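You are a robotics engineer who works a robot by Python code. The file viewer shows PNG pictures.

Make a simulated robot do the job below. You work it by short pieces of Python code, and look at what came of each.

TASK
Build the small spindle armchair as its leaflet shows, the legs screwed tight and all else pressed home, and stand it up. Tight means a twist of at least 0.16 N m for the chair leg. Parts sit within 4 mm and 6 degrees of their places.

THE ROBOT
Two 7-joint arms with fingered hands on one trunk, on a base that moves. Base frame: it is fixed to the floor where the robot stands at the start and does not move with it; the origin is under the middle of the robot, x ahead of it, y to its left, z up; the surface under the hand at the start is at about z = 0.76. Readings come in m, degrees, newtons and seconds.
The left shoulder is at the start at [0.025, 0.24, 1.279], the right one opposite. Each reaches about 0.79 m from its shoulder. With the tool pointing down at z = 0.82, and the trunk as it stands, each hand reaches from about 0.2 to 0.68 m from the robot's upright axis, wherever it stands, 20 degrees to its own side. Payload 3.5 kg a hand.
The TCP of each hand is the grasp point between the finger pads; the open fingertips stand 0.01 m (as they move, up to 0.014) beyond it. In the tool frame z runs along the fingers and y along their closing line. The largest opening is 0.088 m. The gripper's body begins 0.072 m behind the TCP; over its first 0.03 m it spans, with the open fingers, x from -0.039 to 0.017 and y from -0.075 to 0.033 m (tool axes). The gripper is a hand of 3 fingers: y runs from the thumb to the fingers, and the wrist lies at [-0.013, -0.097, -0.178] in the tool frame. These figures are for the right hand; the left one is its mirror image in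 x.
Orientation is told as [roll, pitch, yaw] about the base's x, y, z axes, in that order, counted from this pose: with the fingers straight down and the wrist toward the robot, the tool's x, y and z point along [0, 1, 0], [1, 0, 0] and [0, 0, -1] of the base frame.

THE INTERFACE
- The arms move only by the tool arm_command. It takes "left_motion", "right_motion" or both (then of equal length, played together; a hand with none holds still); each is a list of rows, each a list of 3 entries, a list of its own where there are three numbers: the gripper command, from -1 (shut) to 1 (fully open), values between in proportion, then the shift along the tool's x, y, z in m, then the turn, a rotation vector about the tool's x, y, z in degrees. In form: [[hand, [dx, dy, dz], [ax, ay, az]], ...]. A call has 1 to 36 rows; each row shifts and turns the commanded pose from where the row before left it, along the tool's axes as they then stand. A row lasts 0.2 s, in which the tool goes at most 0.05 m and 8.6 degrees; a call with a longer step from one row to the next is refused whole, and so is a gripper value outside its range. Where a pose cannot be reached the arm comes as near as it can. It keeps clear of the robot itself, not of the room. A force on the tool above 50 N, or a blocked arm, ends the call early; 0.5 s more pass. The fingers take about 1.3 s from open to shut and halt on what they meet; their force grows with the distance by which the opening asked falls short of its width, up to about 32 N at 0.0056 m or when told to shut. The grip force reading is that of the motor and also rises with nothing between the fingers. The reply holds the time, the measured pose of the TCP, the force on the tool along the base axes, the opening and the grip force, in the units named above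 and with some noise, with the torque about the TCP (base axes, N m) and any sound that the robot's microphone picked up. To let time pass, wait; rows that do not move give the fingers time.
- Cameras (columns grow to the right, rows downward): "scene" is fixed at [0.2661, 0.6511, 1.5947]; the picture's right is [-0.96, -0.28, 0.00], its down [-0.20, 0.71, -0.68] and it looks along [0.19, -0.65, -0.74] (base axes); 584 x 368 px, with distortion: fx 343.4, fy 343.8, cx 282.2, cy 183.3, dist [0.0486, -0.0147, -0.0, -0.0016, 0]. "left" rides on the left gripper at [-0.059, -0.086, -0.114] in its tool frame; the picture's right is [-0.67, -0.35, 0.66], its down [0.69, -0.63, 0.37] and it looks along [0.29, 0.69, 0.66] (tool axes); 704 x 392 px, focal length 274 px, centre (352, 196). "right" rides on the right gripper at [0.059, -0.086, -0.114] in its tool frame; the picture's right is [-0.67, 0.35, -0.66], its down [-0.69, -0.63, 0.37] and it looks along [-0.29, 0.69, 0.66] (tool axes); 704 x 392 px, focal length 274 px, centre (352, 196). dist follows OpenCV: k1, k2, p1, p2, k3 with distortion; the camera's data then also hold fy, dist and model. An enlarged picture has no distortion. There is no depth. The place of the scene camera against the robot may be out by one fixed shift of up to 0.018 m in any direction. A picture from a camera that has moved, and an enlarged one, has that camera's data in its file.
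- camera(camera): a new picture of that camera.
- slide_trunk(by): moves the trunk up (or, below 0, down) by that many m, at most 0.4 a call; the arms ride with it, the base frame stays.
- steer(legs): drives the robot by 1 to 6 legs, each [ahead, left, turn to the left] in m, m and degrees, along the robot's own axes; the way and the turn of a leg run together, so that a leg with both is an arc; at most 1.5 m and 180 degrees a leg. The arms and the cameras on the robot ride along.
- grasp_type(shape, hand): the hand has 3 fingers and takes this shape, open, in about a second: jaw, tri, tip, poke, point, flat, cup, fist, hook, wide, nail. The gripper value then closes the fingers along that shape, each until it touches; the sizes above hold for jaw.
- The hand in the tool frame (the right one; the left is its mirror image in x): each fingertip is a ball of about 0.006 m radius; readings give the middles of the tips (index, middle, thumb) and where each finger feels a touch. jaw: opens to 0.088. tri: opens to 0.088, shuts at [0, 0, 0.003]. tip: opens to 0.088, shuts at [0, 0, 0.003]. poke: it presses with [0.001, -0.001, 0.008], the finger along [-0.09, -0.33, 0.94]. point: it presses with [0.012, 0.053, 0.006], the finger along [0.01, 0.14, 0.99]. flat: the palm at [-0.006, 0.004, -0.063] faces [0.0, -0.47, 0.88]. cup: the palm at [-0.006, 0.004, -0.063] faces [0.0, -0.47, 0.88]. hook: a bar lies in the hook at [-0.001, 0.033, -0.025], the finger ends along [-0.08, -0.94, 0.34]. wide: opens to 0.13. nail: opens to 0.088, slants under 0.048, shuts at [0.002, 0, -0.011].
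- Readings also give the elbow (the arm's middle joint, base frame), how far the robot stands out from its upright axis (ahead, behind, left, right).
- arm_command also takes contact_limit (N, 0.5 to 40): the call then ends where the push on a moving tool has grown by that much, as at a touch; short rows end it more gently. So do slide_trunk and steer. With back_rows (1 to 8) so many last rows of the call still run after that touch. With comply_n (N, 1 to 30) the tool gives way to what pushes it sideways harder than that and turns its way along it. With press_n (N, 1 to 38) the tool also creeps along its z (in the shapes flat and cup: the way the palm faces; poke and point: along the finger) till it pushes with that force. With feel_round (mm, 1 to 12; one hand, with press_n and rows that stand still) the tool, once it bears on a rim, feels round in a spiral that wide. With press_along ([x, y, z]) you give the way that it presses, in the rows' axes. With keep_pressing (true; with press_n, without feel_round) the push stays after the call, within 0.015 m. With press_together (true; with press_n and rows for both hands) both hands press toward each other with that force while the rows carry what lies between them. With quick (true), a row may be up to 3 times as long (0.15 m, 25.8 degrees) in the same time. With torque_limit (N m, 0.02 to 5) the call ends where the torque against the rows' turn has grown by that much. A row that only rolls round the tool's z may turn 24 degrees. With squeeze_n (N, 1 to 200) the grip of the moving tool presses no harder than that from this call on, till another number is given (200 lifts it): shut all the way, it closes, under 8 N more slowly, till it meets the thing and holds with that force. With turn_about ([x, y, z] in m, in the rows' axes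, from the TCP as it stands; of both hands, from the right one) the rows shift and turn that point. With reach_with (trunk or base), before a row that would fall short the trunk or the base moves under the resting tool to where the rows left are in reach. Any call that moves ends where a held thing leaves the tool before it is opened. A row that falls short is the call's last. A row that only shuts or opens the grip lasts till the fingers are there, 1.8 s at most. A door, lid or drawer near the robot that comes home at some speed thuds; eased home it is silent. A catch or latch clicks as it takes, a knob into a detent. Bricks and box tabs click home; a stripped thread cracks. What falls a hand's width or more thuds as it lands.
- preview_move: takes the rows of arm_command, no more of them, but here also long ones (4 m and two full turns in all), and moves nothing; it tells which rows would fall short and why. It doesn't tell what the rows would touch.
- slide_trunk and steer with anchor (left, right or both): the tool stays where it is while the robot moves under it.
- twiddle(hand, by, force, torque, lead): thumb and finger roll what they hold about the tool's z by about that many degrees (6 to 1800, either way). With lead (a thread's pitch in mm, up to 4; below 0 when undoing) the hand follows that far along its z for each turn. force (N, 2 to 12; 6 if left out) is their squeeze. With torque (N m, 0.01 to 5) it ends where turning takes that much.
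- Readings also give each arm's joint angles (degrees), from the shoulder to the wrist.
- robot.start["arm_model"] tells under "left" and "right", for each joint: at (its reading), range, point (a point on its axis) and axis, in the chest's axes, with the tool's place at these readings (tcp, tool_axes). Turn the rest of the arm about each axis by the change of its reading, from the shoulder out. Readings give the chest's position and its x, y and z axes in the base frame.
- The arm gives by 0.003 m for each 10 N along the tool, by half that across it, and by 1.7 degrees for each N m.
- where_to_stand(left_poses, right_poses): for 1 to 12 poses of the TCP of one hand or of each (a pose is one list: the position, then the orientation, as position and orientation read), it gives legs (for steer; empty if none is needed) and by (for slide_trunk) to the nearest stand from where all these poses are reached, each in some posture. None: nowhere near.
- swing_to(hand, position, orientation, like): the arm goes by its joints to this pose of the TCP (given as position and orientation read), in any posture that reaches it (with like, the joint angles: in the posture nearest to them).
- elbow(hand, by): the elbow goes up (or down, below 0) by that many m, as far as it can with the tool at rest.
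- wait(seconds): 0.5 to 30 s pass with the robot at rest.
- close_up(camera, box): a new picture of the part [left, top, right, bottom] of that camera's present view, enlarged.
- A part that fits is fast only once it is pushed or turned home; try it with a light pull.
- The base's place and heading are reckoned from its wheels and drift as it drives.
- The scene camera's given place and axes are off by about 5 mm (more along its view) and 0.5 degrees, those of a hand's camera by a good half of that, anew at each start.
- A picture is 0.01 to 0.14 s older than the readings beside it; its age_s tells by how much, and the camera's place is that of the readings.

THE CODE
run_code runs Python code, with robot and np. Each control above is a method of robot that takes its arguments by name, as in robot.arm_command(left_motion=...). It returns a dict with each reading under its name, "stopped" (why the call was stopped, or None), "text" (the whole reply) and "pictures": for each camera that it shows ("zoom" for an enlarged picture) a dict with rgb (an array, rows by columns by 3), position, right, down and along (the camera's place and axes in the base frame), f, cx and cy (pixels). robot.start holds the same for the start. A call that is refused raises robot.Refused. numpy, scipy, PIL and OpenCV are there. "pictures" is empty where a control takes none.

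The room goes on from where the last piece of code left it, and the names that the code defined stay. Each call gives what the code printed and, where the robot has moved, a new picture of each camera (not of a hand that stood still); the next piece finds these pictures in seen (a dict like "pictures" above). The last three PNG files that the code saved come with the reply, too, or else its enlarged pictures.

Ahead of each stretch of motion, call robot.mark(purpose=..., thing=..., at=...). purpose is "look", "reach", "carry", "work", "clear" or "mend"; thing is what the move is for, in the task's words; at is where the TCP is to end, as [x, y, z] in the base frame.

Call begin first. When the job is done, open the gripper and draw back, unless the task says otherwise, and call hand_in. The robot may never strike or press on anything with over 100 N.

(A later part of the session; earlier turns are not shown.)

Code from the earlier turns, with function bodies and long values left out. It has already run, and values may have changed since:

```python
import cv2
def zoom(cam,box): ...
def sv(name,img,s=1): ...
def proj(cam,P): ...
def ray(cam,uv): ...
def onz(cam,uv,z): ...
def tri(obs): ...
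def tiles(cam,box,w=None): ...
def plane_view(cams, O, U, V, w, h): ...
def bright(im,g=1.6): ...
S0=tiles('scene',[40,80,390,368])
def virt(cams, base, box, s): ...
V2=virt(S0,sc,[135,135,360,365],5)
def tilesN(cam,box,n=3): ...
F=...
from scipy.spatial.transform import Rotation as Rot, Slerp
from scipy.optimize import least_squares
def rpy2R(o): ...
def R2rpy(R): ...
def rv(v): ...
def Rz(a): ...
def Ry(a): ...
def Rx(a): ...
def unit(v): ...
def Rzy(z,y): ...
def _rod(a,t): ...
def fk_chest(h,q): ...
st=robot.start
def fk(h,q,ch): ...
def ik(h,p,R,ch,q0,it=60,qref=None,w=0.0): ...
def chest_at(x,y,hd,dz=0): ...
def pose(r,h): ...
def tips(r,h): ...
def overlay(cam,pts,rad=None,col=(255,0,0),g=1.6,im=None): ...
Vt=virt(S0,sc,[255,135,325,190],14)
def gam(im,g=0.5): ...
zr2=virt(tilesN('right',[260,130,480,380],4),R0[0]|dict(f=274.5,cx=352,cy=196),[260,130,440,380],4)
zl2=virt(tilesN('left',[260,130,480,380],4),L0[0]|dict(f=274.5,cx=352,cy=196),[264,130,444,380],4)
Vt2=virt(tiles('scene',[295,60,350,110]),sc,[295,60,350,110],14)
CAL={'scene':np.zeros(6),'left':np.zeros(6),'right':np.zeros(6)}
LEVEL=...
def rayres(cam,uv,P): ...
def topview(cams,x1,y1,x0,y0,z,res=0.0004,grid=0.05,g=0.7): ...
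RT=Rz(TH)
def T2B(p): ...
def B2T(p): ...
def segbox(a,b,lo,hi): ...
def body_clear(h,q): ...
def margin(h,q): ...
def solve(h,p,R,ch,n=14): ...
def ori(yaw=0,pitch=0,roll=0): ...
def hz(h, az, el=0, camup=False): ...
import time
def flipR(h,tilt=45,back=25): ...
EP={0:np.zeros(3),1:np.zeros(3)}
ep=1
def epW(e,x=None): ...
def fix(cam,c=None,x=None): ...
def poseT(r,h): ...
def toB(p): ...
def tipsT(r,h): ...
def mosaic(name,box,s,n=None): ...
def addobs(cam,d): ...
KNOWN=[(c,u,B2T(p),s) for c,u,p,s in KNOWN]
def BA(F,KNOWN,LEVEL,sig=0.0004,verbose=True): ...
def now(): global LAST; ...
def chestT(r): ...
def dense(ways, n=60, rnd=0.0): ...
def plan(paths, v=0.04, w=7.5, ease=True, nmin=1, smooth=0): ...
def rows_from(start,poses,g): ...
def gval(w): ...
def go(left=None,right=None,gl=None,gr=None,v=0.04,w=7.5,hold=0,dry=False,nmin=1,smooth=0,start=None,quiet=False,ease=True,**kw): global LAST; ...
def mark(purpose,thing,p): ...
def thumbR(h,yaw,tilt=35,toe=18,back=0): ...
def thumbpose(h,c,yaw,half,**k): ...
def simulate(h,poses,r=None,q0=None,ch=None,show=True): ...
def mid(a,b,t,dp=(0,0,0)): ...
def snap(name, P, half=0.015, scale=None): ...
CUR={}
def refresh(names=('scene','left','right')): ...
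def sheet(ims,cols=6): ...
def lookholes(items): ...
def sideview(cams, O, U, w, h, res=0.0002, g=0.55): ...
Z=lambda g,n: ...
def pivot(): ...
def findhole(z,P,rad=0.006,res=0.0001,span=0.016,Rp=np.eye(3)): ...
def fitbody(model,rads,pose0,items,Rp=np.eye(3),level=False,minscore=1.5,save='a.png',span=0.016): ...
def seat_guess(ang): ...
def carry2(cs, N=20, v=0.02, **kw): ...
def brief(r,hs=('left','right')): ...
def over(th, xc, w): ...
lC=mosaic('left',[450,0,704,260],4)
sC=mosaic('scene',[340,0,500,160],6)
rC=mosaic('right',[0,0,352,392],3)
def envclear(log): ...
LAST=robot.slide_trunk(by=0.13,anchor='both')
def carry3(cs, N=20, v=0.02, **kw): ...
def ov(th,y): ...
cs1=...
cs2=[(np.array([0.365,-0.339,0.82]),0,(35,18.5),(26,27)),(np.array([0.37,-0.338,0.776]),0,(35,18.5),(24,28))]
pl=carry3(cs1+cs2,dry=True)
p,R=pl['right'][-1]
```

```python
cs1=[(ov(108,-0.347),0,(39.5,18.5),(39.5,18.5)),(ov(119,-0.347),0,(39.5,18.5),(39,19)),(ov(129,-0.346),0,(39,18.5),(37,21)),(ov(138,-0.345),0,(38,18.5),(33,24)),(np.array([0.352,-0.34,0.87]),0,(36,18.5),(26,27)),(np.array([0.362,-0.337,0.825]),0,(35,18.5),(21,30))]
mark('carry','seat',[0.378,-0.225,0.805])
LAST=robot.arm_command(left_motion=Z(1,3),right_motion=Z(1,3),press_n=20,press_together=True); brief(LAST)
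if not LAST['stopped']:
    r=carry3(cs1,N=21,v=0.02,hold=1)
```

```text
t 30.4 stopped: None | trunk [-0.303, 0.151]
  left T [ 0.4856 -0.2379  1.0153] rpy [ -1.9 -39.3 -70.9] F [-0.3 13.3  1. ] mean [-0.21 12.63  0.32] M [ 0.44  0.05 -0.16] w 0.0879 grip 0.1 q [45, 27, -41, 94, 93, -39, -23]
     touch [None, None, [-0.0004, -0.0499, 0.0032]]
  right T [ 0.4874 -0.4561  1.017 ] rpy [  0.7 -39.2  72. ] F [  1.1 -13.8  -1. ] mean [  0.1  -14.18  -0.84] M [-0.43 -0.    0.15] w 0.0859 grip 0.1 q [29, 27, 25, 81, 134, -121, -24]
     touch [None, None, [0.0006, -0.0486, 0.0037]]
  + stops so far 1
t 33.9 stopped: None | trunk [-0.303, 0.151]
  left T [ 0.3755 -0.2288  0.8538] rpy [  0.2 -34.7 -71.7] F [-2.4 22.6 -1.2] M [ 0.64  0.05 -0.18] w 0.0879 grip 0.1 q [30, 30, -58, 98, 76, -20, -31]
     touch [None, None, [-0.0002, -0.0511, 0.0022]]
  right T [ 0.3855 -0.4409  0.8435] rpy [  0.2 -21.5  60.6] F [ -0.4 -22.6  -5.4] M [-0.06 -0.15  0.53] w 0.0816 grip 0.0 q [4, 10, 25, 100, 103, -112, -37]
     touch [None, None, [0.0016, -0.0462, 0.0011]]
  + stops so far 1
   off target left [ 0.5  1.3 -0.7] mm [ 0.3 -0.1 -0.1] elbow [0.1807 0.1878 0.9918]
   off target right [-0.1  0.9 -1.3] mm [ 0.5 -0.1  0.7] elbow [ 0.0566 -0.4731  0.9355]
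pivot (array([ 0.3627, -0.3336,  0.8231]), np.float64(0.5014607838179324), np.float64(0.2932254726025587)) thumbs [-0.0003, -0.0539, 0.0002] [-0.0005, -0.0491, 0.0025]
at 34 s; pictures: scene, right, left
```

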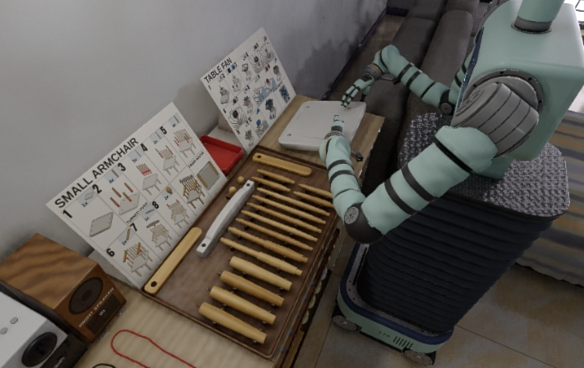

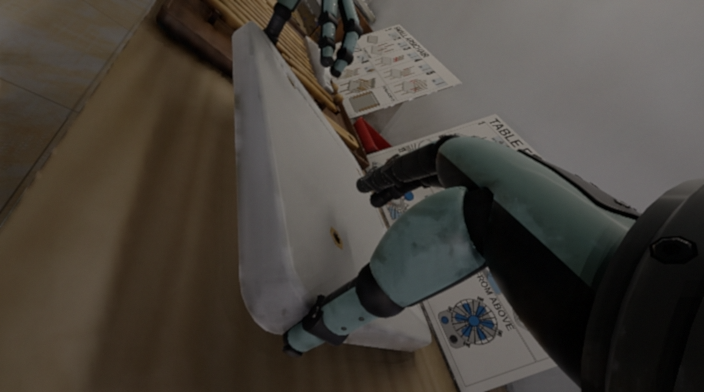

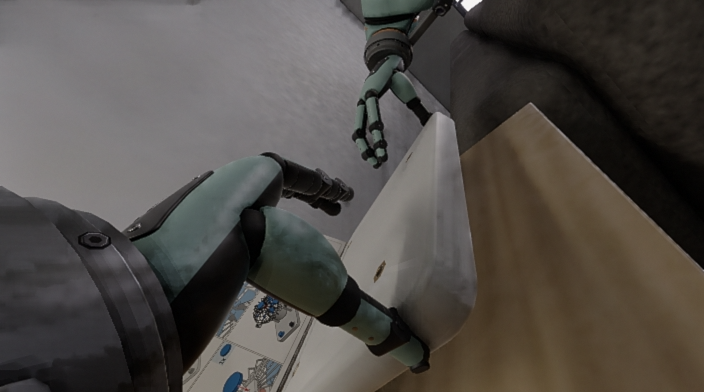

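```python
r=carry3([(np.array([0.368,-0.335,0.79]),0,(35,18.5),(19,31)),(np.array([0.369,-0.335,0.776]),0,(35,18.5),(18,31.5))],N=20,v=0.01,hold=2)
print(tipsT(LAST,'left')[2],tipsT(LAST,'right')[2])
```

```text
t 37.2 stopped: None | trunk [-0.303, 0.151]
  left T [ 0.3833 -0.2296  0.804 ] rpy [ -0.  -34.9 -71.6] F [-0.7 19.7 -2.2] mean [-1.27 20.09 -3.1 ] M [ 0.48 -0.06 -0.24] w 0.0879 grip 0.0 q [28, 26, -59, 87, 102, -18, -62]
     touch [None, None, [-0.0012, -0.0485, 0.0023]]
  right T [ 0.3925 -0.4421  0.7945] rpy [  0.1 -18.   58.4] F [  0.2 -20.2  -3. ] mean [ -0.42 -19.67  -3.51] M [-0.07 -0.11  0.46] w 0.0815 grip 0.1 q [5, 7, 26, 93, 94, -106, -46]
     touch [None, None, [0.0015, -0.0448, -0.0055]]
  + stops so far 1
   off target left [ 0.   0.4 -3.1] mm [ 0.1  0.  -0.1] elbow [0.1727 0.1655 0.9784]
   off target right [-0.1  0.1  0.9] mm [ 0.   0.1 -0.1] elbow [ 0.0629 -0.457   0.9291]
pivot (array([ 0.3695, -0.3364,  0.7757]), np.float64(-0.35965075780024586), np.float64(0.29205947660733944)) thumbs [0.0002, -0.0512, 0.0012] [-0.0008, -0.0498, 0.0016]
[ 0.3704 -0.1904  0.7737] [ 0.3686 -0.4824  0.7776]
at 37 s; pictures: scene, right, left
```

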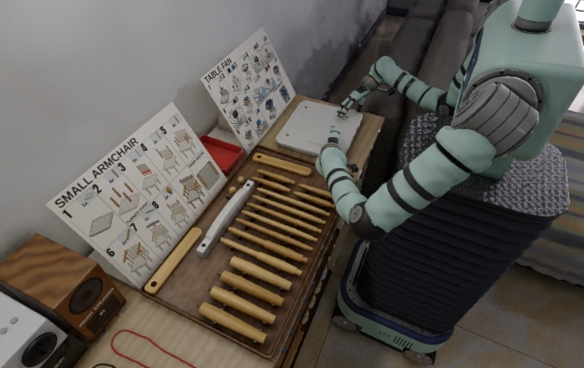

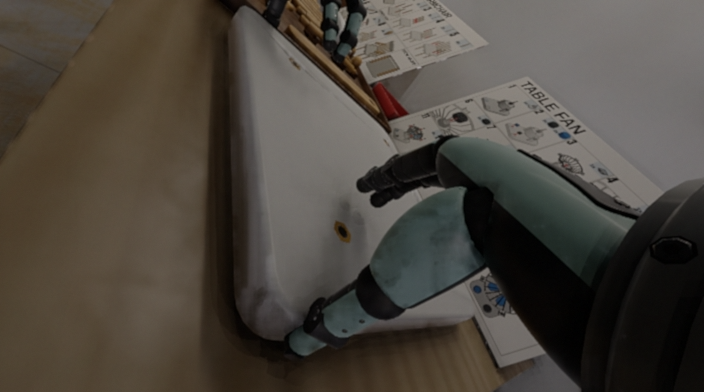

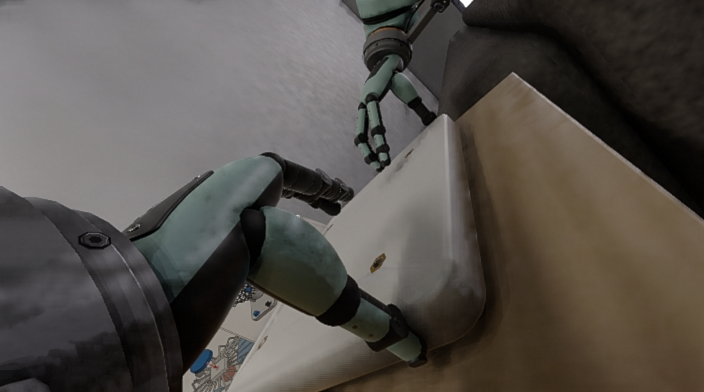

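```python
pl_,Rl=poseT(LAST,'left'); pr_,Rr=poseT(LAST,'right')
r=go(left=[(pl_+[0,0,-0.0045],Rl)],right=[(pr_+[0,0,-0.0075],Rr)],v=0.003,hold=3,press_n=12,press_together=True)
print(tipsT(LAST,'left')[2],tipsT(LAST,'right')[2])
```

```text
t 39.4 stopped: None | trunk [-0.303, 0.151]
  left T [ 0.3819 -0.2257  0.8022] rpy [ -0.  -35.3 -71.6] F [ 0.3 13.7 -5.2] mean [ 0.02 15.71 -5.24] M [ 0.28 -0.03 -0.19] w 0.0858 grip 0.2 q [26, 25, -56, 86, 105, -20, -66]
     touch [None, None, [-0.0017, -0.0462, 0.0031]]
  right T [ 0.394  -0.4462  0.7884] rpy [  0.2 -17.8  58.1] F [ -0.1 -12.7   2.4] mean [ -0.68 -14.58   1.29] M [-0.2   0.04  0.3 ] w 0.0834 grip 0.0 q [6, 7, 26, 91, 93, -106, -48]
     touch [None, None, [0.0043, -0.0427, -0.0035]]
  + stops so far 1
   off target left [-1.4  3.9  2.7] mm [-0.4 -0.1  0. ] elbow [0.1647 0.1661 0.967 ]
   off target right [ 1.5 -4.1  1.4] mm [-0.1  0.2 -0.3] elbow [ 0.066  -0.4578  0.9297]
[ 0.3681 -0.1894  0.7719] [ 0.3684 -0.4839  0.771 ]
at 39 s; pictures: scene, right, left
```

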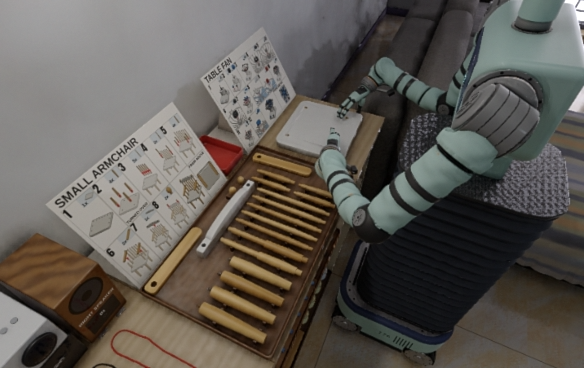

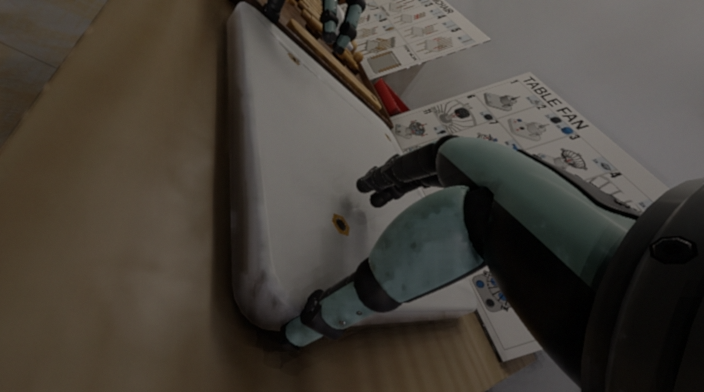

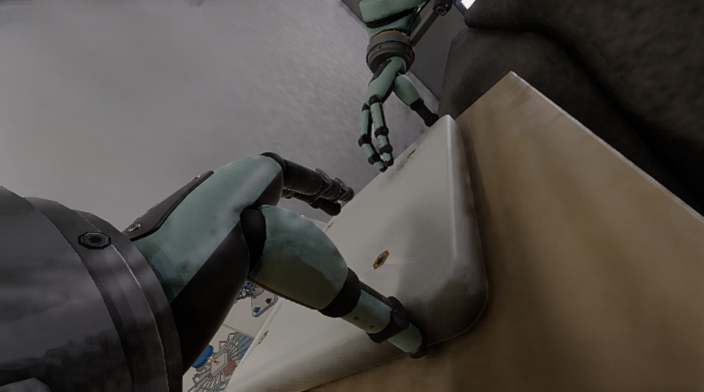

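```python
pl_,Rl=poseT(LAST,'left'); pr_,Rr=poseT(LAST,'right')
mark('clear','seat',pl_+[0,0.015,0.06])
r=go(left=[(pl_+[0,0.004,-0.002],Rl),(pl_+[0,0.013,0.0],Rl)],right=[(pr_+[0,-0.003,0.0],Rr),(pr_+[0,-0.011,0.003],Rr)],v=0.005,hold=1)
pl_,Rl=poseT(LAST,'left'); pr_,Rr=poseT(LAST,'right')
hovR=(np.array([0.47,-0.33,0.99]),ori(20))
hovL=(np.array([0.40,0.05,0.93]),Rx(-10)@ori(-82))
W=dict(left=[(pl_+[0,0.006,0.04],Rl),(pl_+[0,0.05,0.10],Rl),hovL],right=[(pr_+[0,-0.001,0.04],Rr),(pr_+[0.02,0.02,0.11],Rr),hovR])
pl=go(**W,dry=True,smooth=1)
```

```text
t 41.0 stopped: None | trunk [-0.303, 0.151]
  left T [ 0.3823 -0.2179  0.8042] rpy [ -0.3 -36.3 -71.1] F [ 0.3 -1.3  0.3] M [-0.02  0.01  0.02] w 0.084 grip 0.1 q [24, 26, -54, 87, 108, -22, -69]
  right T [ 0.3936 -0.4542  0.7907] rpy [  0.4 -18.3  57.5] F [-0.7  0.2  0.1] M [ 0.   -0.01 -0.02] w 0.0812 grip 0.1 q [4, 13, 21, 90, 96, -98, -48]
  + stops so far 1
   off target left [ 0.4 -5.2  2. ] mm [-1.  -0.1  0.3] elbow [0.1576 0.1686 0.9696]
   off target right [-0.4  3.  -0.7] mm [ 0.5 -0.1 -0.5] elbow [ 0.0591 -0.4877  0.936 ]
left err 0.0002 margin 32 body 0.097 low elbow [0.1691 0.189  0.986 ] q end [ 41.  73. -54. 105. 132. -55. -49.]
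    room clearance of forearm (0.07, array([ 0.3357, -0.034 ,  0.9151]), 'table')
right err 0.0001 margin 25 body 0.111 low elbow [ 0.0554 -0.4938  0.9379] q end [  28.   13.   -5.  118.   64. -127.   49.]
    room clearance of forearm (0.038, array([ 0.3272, -0.5854,  0.9547]), 'sofa')
10 rows; every row is in reach
left fingertips at the last pose, as now bent (base frame): [[0.397, -0.068, 0.936], [0.411, -0.07, 0.935], [0.403, 0.024, 0.919]]
right fingertips at the last pose, as now bent (base frame): [[0.455, -0.392, 0.987], [0.458, -0.405, 0.986], [0.359, -0.413, 0.987]]
at 41 s; pictures: scene, right, left
```

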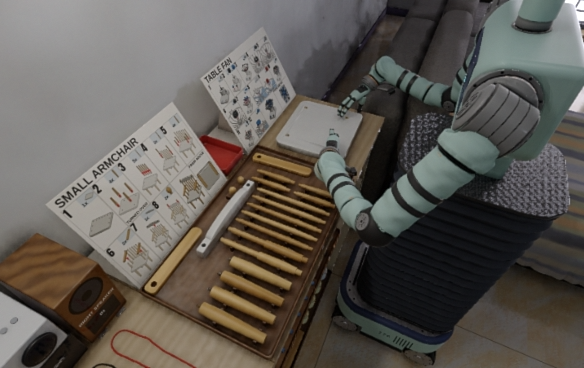

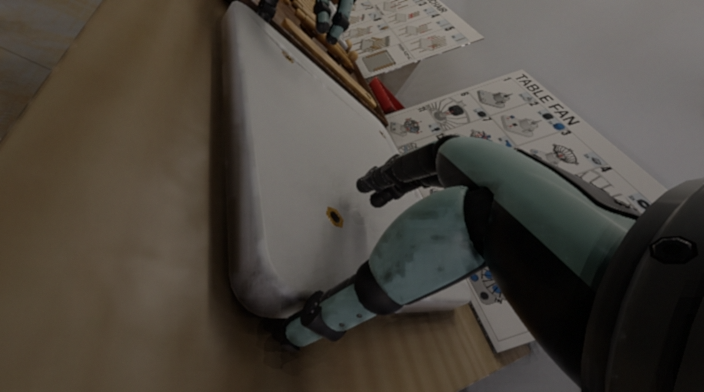

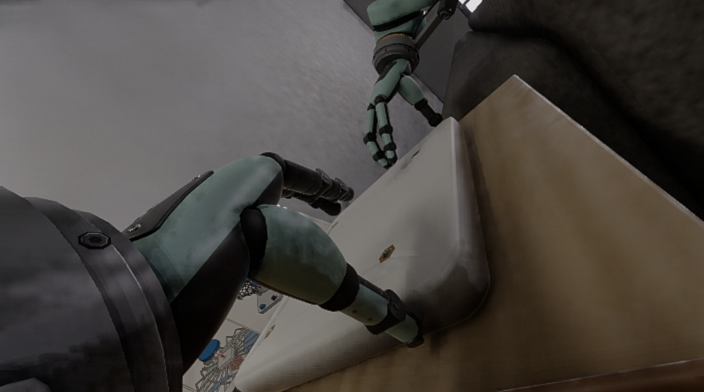

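```python
hovR=(np.array([0.50,-0.30,1.07]),ori(20))
hovL=(np.array([0.40,0.16,0.97]),Rx(0)@ori(-88))
W=dict(left=[(pl_+[0,0.006,0.04],Rl),(pl_+[0,0.06,0.11],Rl),hovL],right=[(pr_+[0,-0.001,0.04],Rr),(pr_+[0.02,0.02,0.11],Rr),hovR])
mark('clear','seat',hovL[0])
r=go(**W,smooth=1)
mark('reach','chair leg',[0.39,0.30,0.785])
LAST=robot.slide_trunk(by=-0.07); brief(LAST); print(chestT(LAST),B2T(LAST['right_elbow']),B2T(LAST['left_elbow']))
LAST=robot.grasp_type(shape='tip',hand='right'); print(LAST['right_fingertips'],LAST['right_gripper_width'])
refresh()
sD=mosaic('scene',[265,90,380,175],10); sv('a.png',gam(sD['rgb'],0.7))
```

```text
t 44.8 stopped: None | trunk [-0.303, 0.151]
  left T [0.4001 0.1607 0.9704] rpy [ -0.2   0.  -87.9] F [-0.2  0.1 -0.7] M [-0.02  0.01  0.01] w 0.086 grip 0.0 q [42, 83, -49, 100, 143, -75, -54]
  right T [ 0.5002 -0.2984  1.0714] rpy [-0.2  0.2 20.4] F [ 0.1 -0.2  0. ] M [ 0.02  0.   -0.02] w 0.0839 grip 0.2 q [46, 21, -12, 112, 81, -135, 68]
  + stops so far 1
   off target left [0.1 0.7 0.4] mm [-0.   0.2  0.1] elbow [0.1458 0.352  1.2129]
   off target right [0.2 1.6 1.4] mm [-0.3  0.1  0.4] elbow [ 0.2652 -0.4791  1.0426]
t 46.2 stopped: None | trunk [-0.233, 0.221]
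  left T [0.3992 0.1593 0.8998] rpy [ -0.1   0.  -87.9] F [ 0.9 -0.4  0.2] M [-0.02  0.03 -0.04] w 0.086 grip 0.0 q [30, 82, -30, 105, 139, -80, -47]
  right T [ 0.4995 -0.2977  1.0008] rpy [-0.2  0.2 20.3] F [ 0.2 -0.6  0.1] M [0.01 0.02 0.01] w 0.0839 grip 0.0 q [63, 54, -39, 118, 87, -103, 78]
  + stops so far 1
(array([ 0.0085, -0.168 ,  1.1555]), array([[ 0.991 , -0.0041,  0.1336],
       [ 0.004 ,  1.    ,  0.0013],
       [-0.1337, -0.0007,  0.991 ]])) [ 0.2939 -0.5891  1.0856] [0.1413 0.3563 1.1178]
[[0.0008, 0.0489, 0.001], [-0.0086, -0.0038, -0.0354], [0.0003, -0.0499, 0.0015]] 0.0833
at 47 s; pictures: scene, right, left, a.png
```

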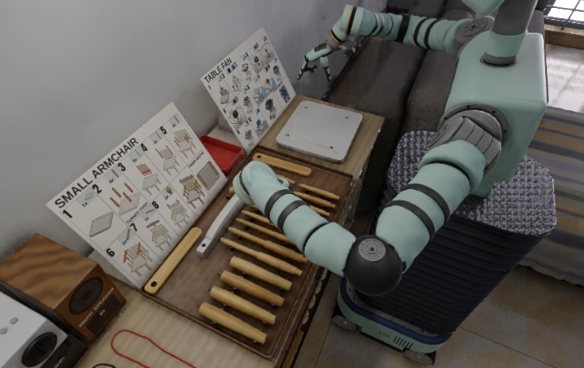

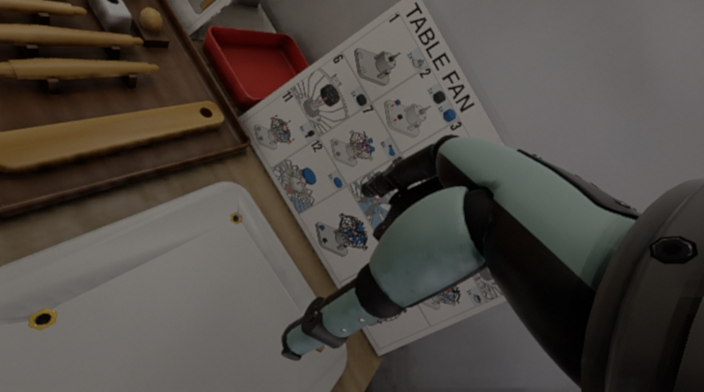

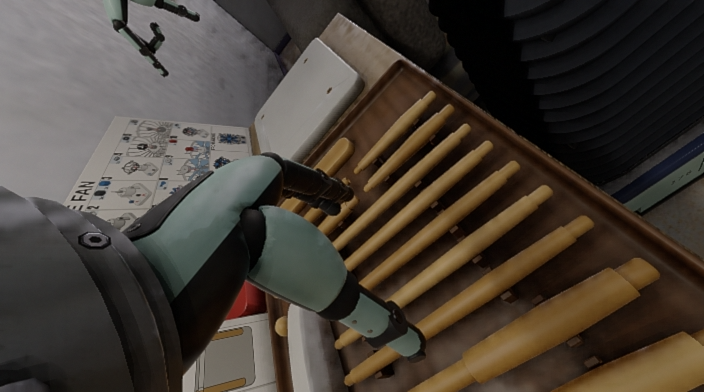

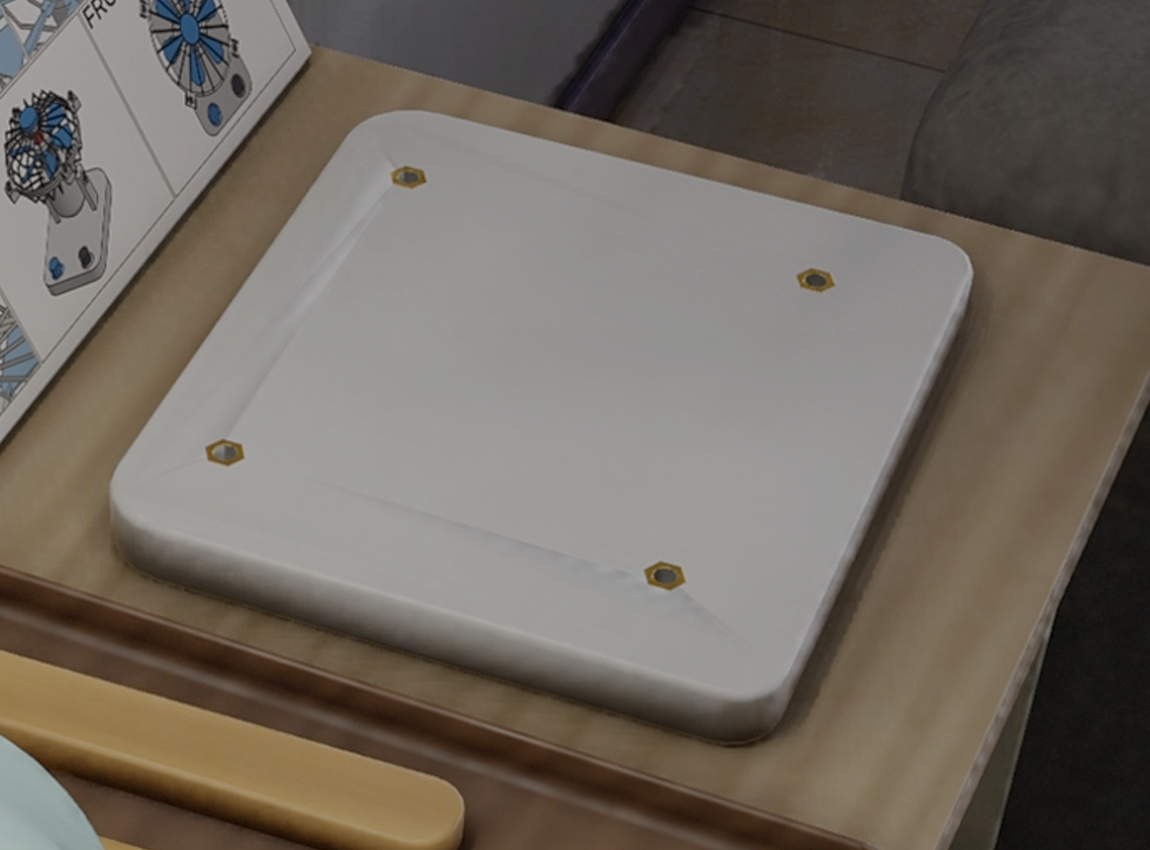

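```python
def findhex(z,P,res=0.0001,span=0.016):
    n=int(2*span/res); c=fix(z); O=P+np.array([span,span,0])
    im=plane_view([c],O,np.array([0,-res,0]),np.array([-res,0,0]),n,n); f=cv2.GaussianBlur(im.astype(np.float32),(0,0),1.5)
    s=(f[...,0]-f[...,2])/(f[...,0]+8); m=(s>0.5*(np.percentile(s,97)+np.median(s))).astype(np.uint8)
    cs,_=cv2.findContours(m,cv2.RETR_EXTERNAL,cv2.CHAIN_APPROX_NONE); k=cv2.convexHull(max(cs,key=lambda a:cv2.contourArea(cv2.convexHull(a)))); M=cv2.moments(k); u,v=M['m10']/M['m00'],M['m01']/M['m00']
    Q=O+np.array([-v*res,-u*res,0]); o=gam(im,0.6).copy(); cv2.drawContours(o,[k],0,(255,0,0),1); cv2.drawMarker(o,(n//2,n//2),(0,255,255),cv2.MARKER_CROSS,8,1)
    return proj(c,Q)[0],Q,np.sqrt(M['m00']/np.pi)*res,o
ZS=0.7885
INS={k:onz(fix(sD),u,ZS) for k,u in dict(FL=(225,452),FR=(408,177),NL=(665,575),NR=(815,280)).items()}
def lookhex(items,save='a.png'):
    out=[];ims=[]
    for name,k in items:
        z=snap(name,INS[k])
        if z is None: continue
        uv,Q,r_,o=findhex(z,INS[k]); cv2.putText(o,f"{len(out)} {name} {k}",(3,14),0,0.5,(255,255,0),1); ims.append(o); out.append((k,z,uv,Q))
        print(len(out)-1,name,k,Q,'d mm',np.round((Q-INS[k])[:2]*1000,1),'r %.1f'%(r_*1000))
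    sv(save,sheet(ims,5),0.8); return out
det=lookhex([('scene',k) for k in INS]+[('right','FL'),('right','NL')]+[('left',k) for k in ('FR','NR','NL')])
lD=mosaic('left',[320,40,704,392],4); lD['vid']=('left',LAST['clock'])
sv('b.png',topview([lD],0.50,0.33,0.28,-0.08,0.787,0.0003)); sv('c.png',topview(S0,0.50,0.33,0.28,-0.08,0.787,0.0003))
```

```text
0 scene FL [ 0.5607 -0.2357  0.7885] d mm [-0.2  0.1] r 6.9
1 scene FR [ 0.5667 -0.4253  0.7885] d mm [-0.2 -0.1] r 7.0
2 scene NL [ 0.3917 -0.2403  0.7885] d mm [-0.2  0.5] r 7.0
3 scene NR [ 0.3976 -0.4301  0.7885] d mm [-0.3 -0.1] r 7.1
4 right FL [ 0.5607 -0.2362  0.7885] d mm [-0.2 -0.4] r 7.2
5 right NL [ 0.3903 -0.2416  0.7885] d mm [-1.6 -0.8] r 7.2
6 left FR [ 0.5608 -0.417   0.7885] d mm [-6.1  8.2] r 7.0
7 left NR [ 0.3934 -0.4241  0.7885] d mm [-4.5  6. ] r 7.0
8 left NL [ 0.3874 -0.237   0.7885] d mm [-4.5  3.9] r 7.0
at 47 s; pictures: a.png, b.png, c.png
```

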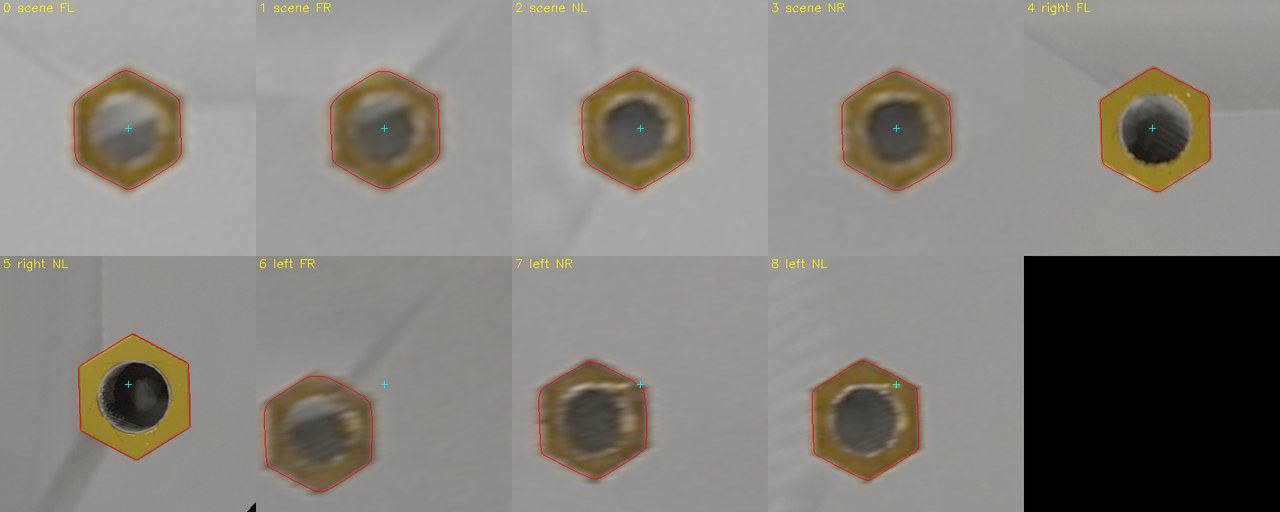

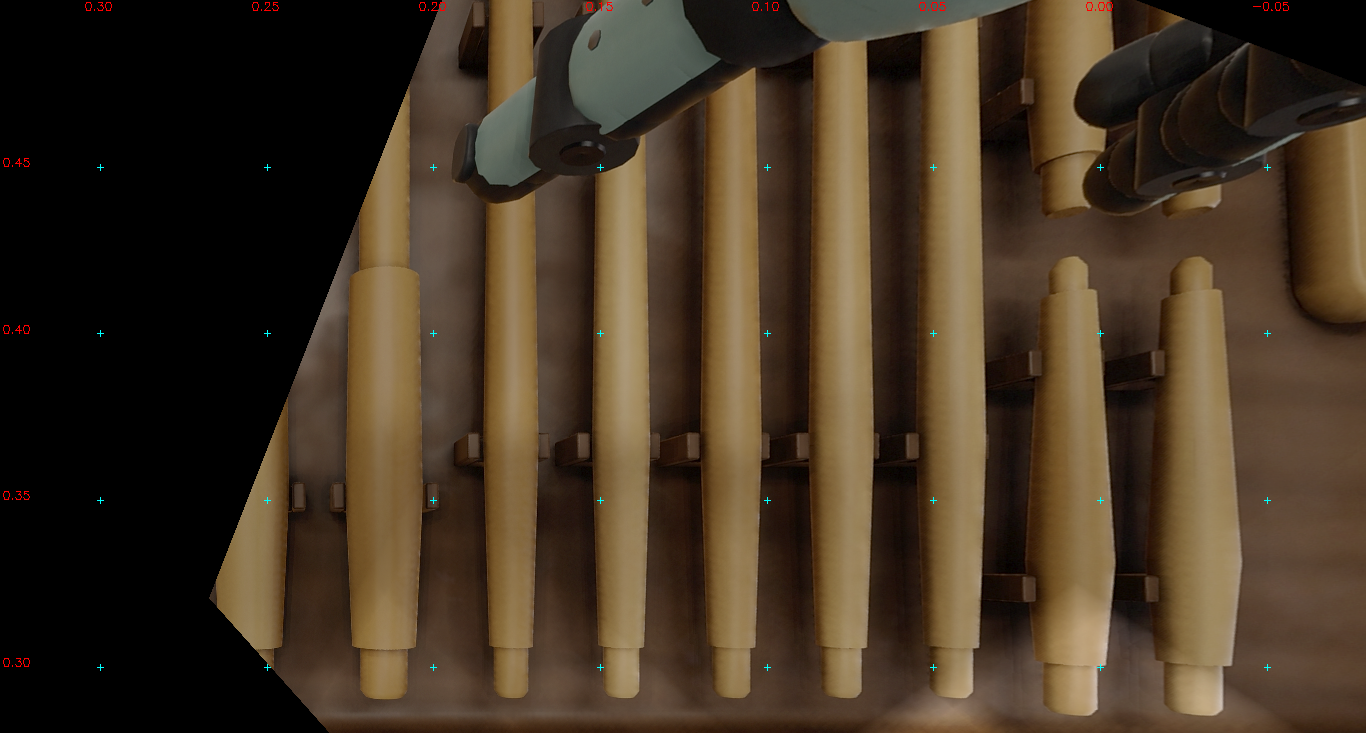

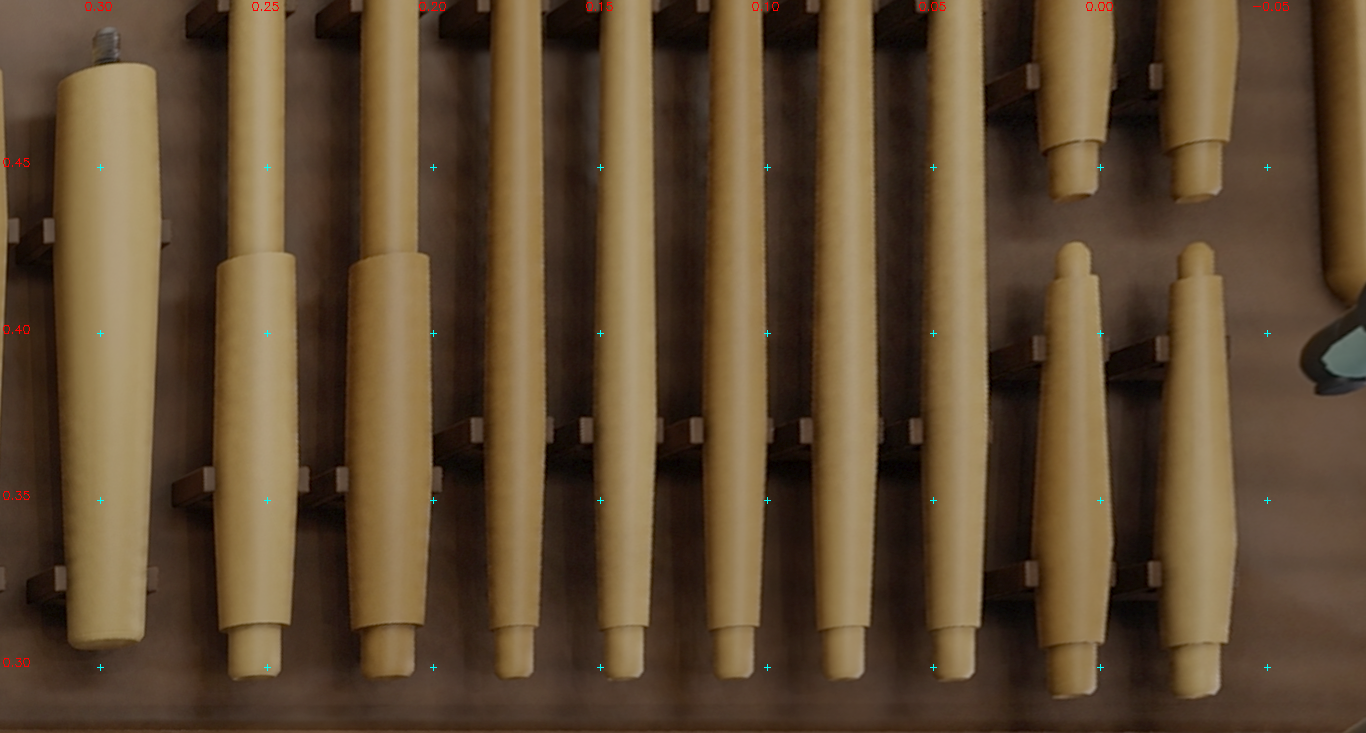

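```python
def camtool(c,r,h):
    p,R=pose(r,h); return R.T@(c['position']-p), R.T@c['along'], R.T@c['right']
for h in ('left','right'):
    print(h,*camtool(st['pictures'][h],st,h)); print(h,*camtool(CUR[h],LAST,h))
    p,R,pts,axs=fk(h,LAST[h+'_joint angles'],(np.array(LAST['chest position']),np.array(LAST['chest axes']).T)); print('  fk - reading',p-pose(LAST,h)[0],np.degrees(Rot.from_matrix(R@pose(LAST,h)[1].T).as_rotvec()))
w=robot.wait(seconds=0.5); print(poseT(w,'left')[0],poseT(LAST,'left')[0]); LAST=w
for k,z,uv,Q in det: F.setdefault('i'+k,[]).append((z,tuple(uv)))
LEVEL[0]+=['i'+k for k in INS]
def tv2uv(cam,x1,y1,z,res,uv): return tuple(proj(fix(cam),[x1-uv[1]*res,y1-uv[0]*res,z])[0])
addobs(lD,{'A3t':tv2uv(lD,0.5,0.33,0.787,0.0003,(1072,257)),'A4t':tv2uv(lD,0.5,0.33,0.787,0.0003,(1195,257))})
for k,a,b in [('P2b',(384,698),(388,679)),('S1b',(511,697),(514,678)),('S3b',(733,697),(734,678)),('S5b',(953,697),(955,679)),('A3b',(1072,714),(1073,696)),('A4b',(1195,714),(1197,696))]:
    addobs(lD,{k:tv2uv(lD,0.5,0.33,0.787,0.0003,a)}); addobs(V2,{k:tv2uv(V2,0.5,0.33,0.787,0.0003,b)})
LEVEL[3]+=['S1b','S3b','S5b']
CAL0={k:v.copy() for k,v in CAL.items()}; EP0={k:v.copy() for k,v in EP.items()}
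t0=time.time(); PT=BA(F,KNOWN,LEVEL); print(time.time()-t0)
for k in ['iFL','iFR','iNL','iNR','A3t','S1b','S5b','S1t','hP1','L4t']: print(k,PT[k],tri([(fix(c),u) for c,u in F[k]])[1])
```

```text
left [-0.0589 -0.0875 -0.1156] [0.2854 0.6953 0.6597] [-0.6692 -0.3482  0.6564]
left [-0.0593 -0.0861 -0.1146] [0.2832 0.6954 0.6604] [-0.6716 -0.3477  0.6542]
  fk - reading [-0.0009 -0.001   0.001 ] [-0.1989  0.0608  0.0291]
right [ 0.0586 -0.0852 -0.1145] [-0.2862  0.694   0.6608] [-0.6691  0.3489 -0.6562]
right [ 0.0581 -0.0863 -0.1168] [-0.2845  0.6929  0.6625] [-0.6688  0.3517 -0.655 ]
  fk - reading [-0.002  -0.0005  0.0009] [-0.1042  0.0816  0.1662]
[0.399  0.1602 0.8994] [0.399  0.1602 0.8995]
scene [ 0.0028 -0.0127  0.0161  0.3255  0.5364  0.4536] sd [0.0024 0.002  0.003  0.1054 0.1338 0.1356]
left [-0.0033 -0.0049 -0.0042  0.1188  0.0737 -0.0619] sd [0.0007 0.0007 0.0008 0.1351 0.1136 0.1084]
right [-0.0008  0.      0.0032 -0.482  -0.1171  0.0163] sd [0.0007 0.0008 0.0009 0.1536 0.1282 0.1038]
epoch 1 [ 0.0002  0.0023 -0.1665] sd [0.001  0.0012 0.0983]
view offsets [[ 0.0002 -0.0004 -0.0006 -0.0066  0.0377  0.03  ]
 [-0.0001 -0.0002 -0.     -0.0013 -0.0466  0.0471]
 [-0.0001  0.0003 -0.      0.0013 -0.03   -0.0354]
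 [ 0.0005  0.0002  0.0001 -0.0658  0.1066 -0.0299]
 [ 0.0001  0.0001 -0.0005  0.0344  0.0344  0.0066]
 [-0.0001 -0.0003  0.0002  0.017  -0.0159 -0.014 ]
 [-0.0007  0.0009 -0.0003 -0.061  -0.0836 -0.0109]
 [ 0.0007  0.      0.0004  0.0061  0.0442 -0.0039]
 [-0.0007  0.0011  0.0003 -0.0074 -0.0812 -0.0132]
 [-0.0001 -0.0002  0.0003  0.0182  0.0099  0.0221]]
rms 0.7885672093254564
33.53668665885925
iFL [ 0.561  -0.236   0.7885] [0.0002 0.0002]
iFR [ 0.5678 -0.4284  0.7869] [0.0009 0.0009]
iNL [ 0.3907 -0.2407  0.7882] [0.0013 0.0002 0.0013]
iNR [ 0.3969 -0.4299  0.7884] [0.0012 0.0012]
A3t [0.4262 0.0098 0.788 ] [0.0007 0.0007 0.0001 0.0018 0.0016]
S1b [0.2948 0.1786 0.7899] [0.0008 0.0008]
S5b [0.2947 0.0489 0.7923] [0.0005 0.0005]
S1t [0.5373 0.1763 0.7886] [0.0001 0.0002 0.0002]
hP1 [ 0.5784 -0.2248  0.7887] [0.0002 0.001  0.0004 0.0004 0.0007 0.0002 0.0005]
L4t [0.4898 0.2994 0.788 ] [0.0005 0.0005]
at 48 s; pictures: scene, right
```

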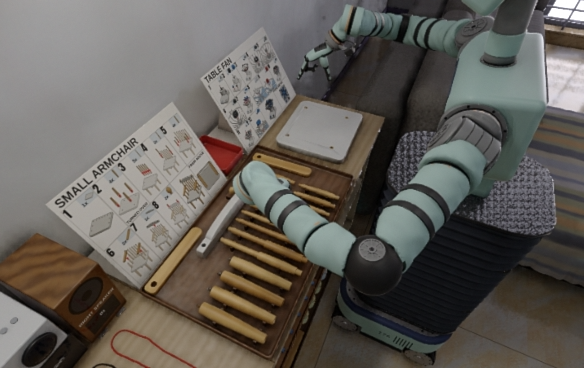

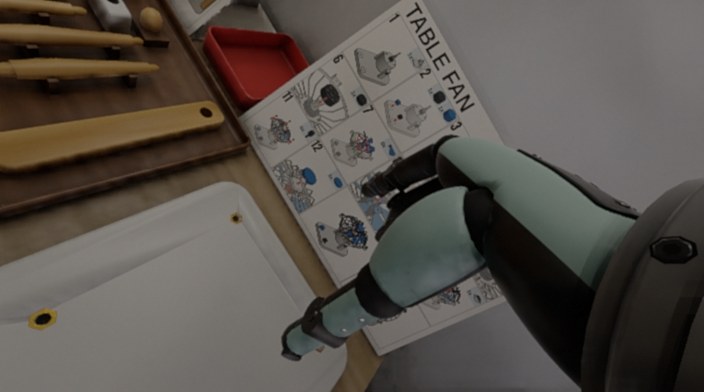

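```python
for i in range(3):
    for h in ('left','right'):
        r_=robot.camera(camera=h); c=r_['pictures'][h]
        print(h,r_.get('clock'),r_.get(h+'_position'),r_.get(h+'_orientation'),c['position'],camtool(c,LAST,h)[0])
print(r_.keys()); print(LAST['left_position'],LAST['right_position'])
for h in ('left','right'): print(h,camtool(seen[h],LAST,h)[0] if h in seen else None)
```

```text
left None None None [0.3742 0.1821 1.0142] [-0.0593 -0.0861 -0.1146]
right None None None [ 0.3473 -0.3383  1.1173] [ 0.0596 -0.0862 -0.1182]
left None None None [0.3742 0.1821 1.0142] [-0.0593 -0.0861 -0.1146]
right None None None [ 0.3473 -0.3383  1.1173] [ 0.0596 -0.0862 -0.1182]
left None None None [0.3742 0.1821 1.0142] [-0.0593 -0.0861 -0.1146]
right None None None [ 0.3473 -0.3383  1.1173] [ 0.0596 -0.0862 -0.1182]
dict_keys(['stopped', 'text', 'taken', 'pictures'])
[0.421, 0.0889, 0.8994] [0.4427, -0.381, 0.9988]
left [-0.0593 -0.0861 -0.1146]
right [ 0.0596 -0.0862 -0.1182]
at 48 s; pictures: none, as the robot has not moved
```

```python
print(CUR['right']['position'],CUR['left']['position'])
def camfk(c,r,h):
    p,R,pts,axs=fk(h,r[h+'_joint angles'],(np.array(r['chest position']),np.array(r['chest axes']).T)); return R.T@(c['position']-p), R.T@c['along'], R.T@c['right']
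for h in ('left','right'):
    print(h,'start',*camfk(st['pictures'][h],st,h)); print(h,'now  ',*camfk(seen[h] if h in seen else CUR[h],LAST,h))
print(LAST['text'])
```

```text
[ 0.3473 -0.3383  1.1174] [0.3742 0.1821 1.0143]
left start [-0.0597 -0.0844 -0.1133] [0.2847 0.6937 0.6615] [-0.6702 -0.3493  0.6547]
left now   [-0.0585 -0.0869 -0.1138] [0.2834 0.6933 0.6627] [-0.671  -0.3503  0.6535]
right start [ 0.0583 -0.0826 -0.1132] [-0.2836  0.6935  0.6624] [-0.6713  0.3497 -0.6534]
right now   [ 0.0583 -0.0842 -0.1158] [-0.2854  0.6933  0.6619] [-0.6708  0.3489 -0.6546]
clock: 47.6
left_position: [0.421, 0.0889, 0.8994]
left_orientation: [-0.2, 0.0, -97.7]
left_wrist_force: [-0.5, -1.1, -0.4]
left_mean force: [0.09, 0.04, -0.02]
left_torque: [0.06, -0.01, -0.01]
left_gripper_width: 0.086
left_finger_force: 0.0
left_shape: jaw
left_fingertips: [[-0.0054, 0.0487, 0.002], [0.0091, 0.05, 0.0019], [-0.0007, -0.0504, 0.0008]]
left_joint angles: [29.9, 82.1, -29.6, 104.6, 139.4, -80.1, -47.2]
left_elbow: [0.2017, 0.3299, 1.1153]
right_position: [0.4427, -0.381, 0.9988]
right_orientation: [0.1, 0.1, 10.5]
right_wrist_force: [-0.5, 0.7, 0.4]
right_mean force: [0.15, -0.02, -0.21]
right_torque: [-0.04, 0.01, 0.01]
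right_gripper_width: 0.0876
right_finger_force: 0.0
right_shape: tip
right_fingertips: [[-0.0004, 0.049, 0.0024], [-0.008, -0.0041, -0.0381], [0.0003, -0.0499, 0.0015]]
right_joint angles: [62.5, 53.4, -39.3, 118.1, 86.9, -102.7, 78.2]
right_elbow: [0.1885, -0.6312, 1.0875]
trunk travel left (down, up): [-0.233, 0.221]
robot x, y, heading: [-0.0333, -0.1701, -9.9]
stands out: [0.558, 0.248, 0.593, 0.494]
chest position: [-0.0198, -0.168, 1.1556]
chest axes: [[0.9773, -0.1648, -0.1335], [0.1661, 0.9861, -0.0007], [0.1317, -0.0215, 0.9911]]
stops so far: 1
at 48 s; pictures: none, as the robot has not moved
```

```python
XS={'left':[],'right':[]}
def camB(c):
    B=np.stack([c['right'],c['down'],c['along']],1); u,s_,vt=np.linalg.svd(B); return u@vt
def addX(c,r,h):
    p,R=pose(r,h); XS[h].append((R.T@(c['position']-p),R.T@camB(c)))
for h in ('left','right'): addX(st['pictures'][h],st,h); addX(CUR[h],LAST,h)
def Xnom(h):
    s=-1 if h=='left' else 1
    return np.array([s*0.059,-0.086,-0.1143]), Rot.from_matrix(np.array([x[1] for x in XS[h]])).mean().as_matrix()
def tool_of(c,h):   # hand pose (reported base frame) from its camera's reported pose
    t,Rc=Xnom(h); R=camB(c)@Rc.T; return c['position']-R@t,R
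def toolT(c,h):
    p,R=tool_of(c,h); Rw,tw=epW(c.get('ep',ep)); return Rw@p+tw,Rw@R
def tips0(h):
    p,R=tool_of(st['pictures'][h],h); return (p+np.array(st[h+'_fingertips'])@R.T)@RT
tl=tips0('left'); tr=tips0('right')
KNOWN=[(Vt,(232,480),tl[0],0.002),(Vt,(203,537),tl[1],0.002),(Vt,(815,615),tl[2],0.002),(Vt2,(147,497),tr[0],0.002),
(zl2,(330,260),tl[0],0.001),(zl2,(278,316),tl[1],0.001),(zl2,(605,858),tl[2],0.001),
(zr2,(415,222),tr[0],0.001),(zr2,(467,283),tr[1],0.001),(zr2,(136,838),tr[2],0.001)]
def BA(F,KNOWN,LEVEL,sig=0.0004,verbose=True,vs=(0.001,0.12)):
    keys=list(F); names=['scene','left','right']; eps=[e for e in EP if e>0]
    views={}; cams={}
    for k in keys:
        for c,u in F[k]:
            cams.setdefault(id(c),c)
            if c['name']!='scene': views.setdefault(c.get('vid',id(c)),len(views))
    for c,u,p,s in KNOWN: cams.setdefault(id(c),c)
    ci={k:i for i,k in enumerate(cams)}; cl=list(cams.values())
    B0=np.array([camB(c) for c in cl]); P0=np.array([c['position'] for c in cl]); ni=np.array([names.index(c['name']) for c in cl])
    vi=np.array([views.get(c.get('vid',id(c)),len(views)) for c in cl]); ei=np.array([0 if c['name']=='scene' or c['ep']==0 else 1+eps.index(c['ep']) for c in cl])
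    def nxy(c,u): d=camB(c).T@ray(c,u); return d[:2]/d[2]
    ob=[(ci[id(c)],j,nxy(c,u),sig*(1.3 if c['name']=='scene' else 1)) for j,k in enumerate(keys) for c,u in F[k]]+[(ci[id(c)],len(keys)+j,nxy(c,u),s) for j,(c,u,p,s) in enumerate(KNOWN)]
    oc=np.array([o[0] for o in ob]); op=np.array([o[1] for o in ob]); on=np.array([o[2] for o in ob]); os_=np.array([o[3] for o in ob]); KP=np.array([k[2] for k in KNOWN])
    nb=18+3*len(eps); nv=6*len(views); LV=[[keys.index(k) for k in g if k in keys] for g in LEVEL]
    x0=np.r_[np.concatenate([CAL[n] for n in names]),np.concatenate([EP[e] for e in eps]),np.zeros(nv),np.concatenate([tri([(fix(c),u) for c,u in F[k]])[0] for k in keys])]
    def res(x):
        cal=x[:18].reshape(3,6); E=x[18:nb].reshape(-1,3); dv=np.r_[x[nb:nb+nv].reshape(-1,6),np.zeros((1,6))]; P=np.r_[x[nb+nv:].reshape(-1,3),KP]
        Ws=[epW(0)]+[epW(e,E[i]) for i,e in enumerate(eps)]; Rw=np.array([w[0] for w in Ws])[ei]; tw=np.array([w[1] for w in Ws])[ei]
        d=cal[ni]+dv[vi]; pos=np.einsum('nij,nj->ni',Rw,P0+np.einsum('nij,nj->ni',B0,d[:,:3]))+tw; B=Rw@B0@Rot.from_rotvec(np.radians(d[:,3:])).as_matrix()
        q=np.einsum('nji,nj->ni',B[oc],P[op]-pos[oc]); r=(q[:,:2]-on*q[:,2:])/os_[:,None]
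        return np.concatenate([r.ravel(),(cal/np.array([[.012,.012,.014,.5,.5,.5],[.003,.003,.004,.3,.3,.3],[.003,.003,.004,.3,.3,.3]])).ravel(),(E/[.005,.005,.5]).ravel(),(dv[:-1]/([vs[0]]*3+[vs[1]]*3)).ravel()]+[(P[g,2]-P[g,2].mean())/0.0005 for g in LV if g])
    s=least_squares(res,x0,loss='soft_l1',x_scale=np.r_[np.tile([.001]*3+[.1]*3,3),np.tile([.001,.001,.1],len(eps)),np.tile([.001]*3+[.1]*3,len(views)),np.full(3*len(keys),.001)],max_nfev=25)
    for i,n in enumerate(names): CAL[n]=s.x[6*i:6*i+6]; print(n,CAL[n])
    for i,e in enumerate(eps): EP[e]=s.x[18+3*i:21+3*i]; print('epoch',e,EP[e])
    if verbose:
        for (k,i),d in zip(views.items(),s.x[nb:nb+nv].reshape(-1,6)): print('  view',k if isinstance(k,tuple) else '',np.round(d[:3]*1000,1),np.round(d[3:],2))
    print('rms',np.sqrt(np.mean(s.fun**2)))
    return {k:s.x[nb+nv+3*i:nb+nv+3+3*i] for i,k in enumerate(keys)}
t0=time.time(); PT=BA(F,KNOWN,LEVEL); print(time.time()-t0)
for k in ['iFL','iFR','iNL','iNR','A3t','S1b','S5b','S1t','hP1','L4t','L3t']: print(k,PT[k],tri([(fix(c),u) for c,u in F[k]])[1])
sv('a.png',topview(S0,0.52,0.49,0.27,0.22,0.787,0.00025,grid=0.025))
```

```text
scene [ 0.0073 -0.0151  0.0115  0.1842  0.233   0.2897]
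left [-0.0031 -0.0048 -0.0035  0.0274 -0.0932 -0.1779]
right [-0.0004  0.0002  0.0043 -0.2472 -0.1268 -0.0806]
epoch 1 [ 0.0015  0.0023 -0.1043]
  view  [-0.1 -1.  -0.7] [-0.01  0.03 -0.03]
  view  [-0.2 -0.8 -0.9] [-0.08 -0.06  0.03]
  view  [-0.3  0.5 -0.2] [ 0.02 -0.04 -0.02]
  view  [ 0.9  0.2 -0.1] [-0.03  0.16 -0.09]
  view ('left', 12.3) [-0.2  0.1 -0.9] [0.05 0.03 0.02]
  view ('left', 15.6) [-0.4  0.  -0.1] [-0.01 -0.03 -0.  ]
  view ('right', 12.3) [-0.7  1.  -0.4] [-0.05 -0.06 -0.  ]
  view ('right', 15.6) [0.9 0.5 1.1] [-0.02  0.03 -0.01]
  view ('left', 47.1) [-0.2  0.8  1.2] [ 0.04 -0.07 -0.  ]
  view ('right', 47.1) [-0.5 -0.3  0.3] [ 0.01 -0.02  0.04]
rms 0.5152916787002229
2.0719122886657715
iFL [ 0.563  -0.2343  0.789 ] [0.0003 0.0003]
iFR [ 0.5695 -0.4236  0.7888] [0.0004 0.0004]
iNL [ 0.3931 -0.2398  0.7886] [0.0005 0.0002 0.0006]
iNR [ 0.3998 -0.4287  0.789 ] [0.0004 0.0004]
A3t [0.4273 0.0103 0.7881] [0.0007 0.0016 0.0005 0.0021 0.001 ]
S1b [0.2955 0.1773 0.7879] [0.0002 0.0002]
S5b [0.2958 0.0449 0.7879] [0.0003 0.0003]
S1t [0.5381 0.1779 0.7878] [0.     0.0001 0.0001]
hP1 [ 0.5804 -0.2233  0.7891] [0.0004 0.0011 0.0002 0.0007 0.0012 0.0002 0.0007]
L4t [0.4897 0.301  0.7879] [0.0003 0.0003]
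L3t [0.4894 0.3467 0.7881] [0.0006 0.0006]
at 48 s; pictures: a.png
```

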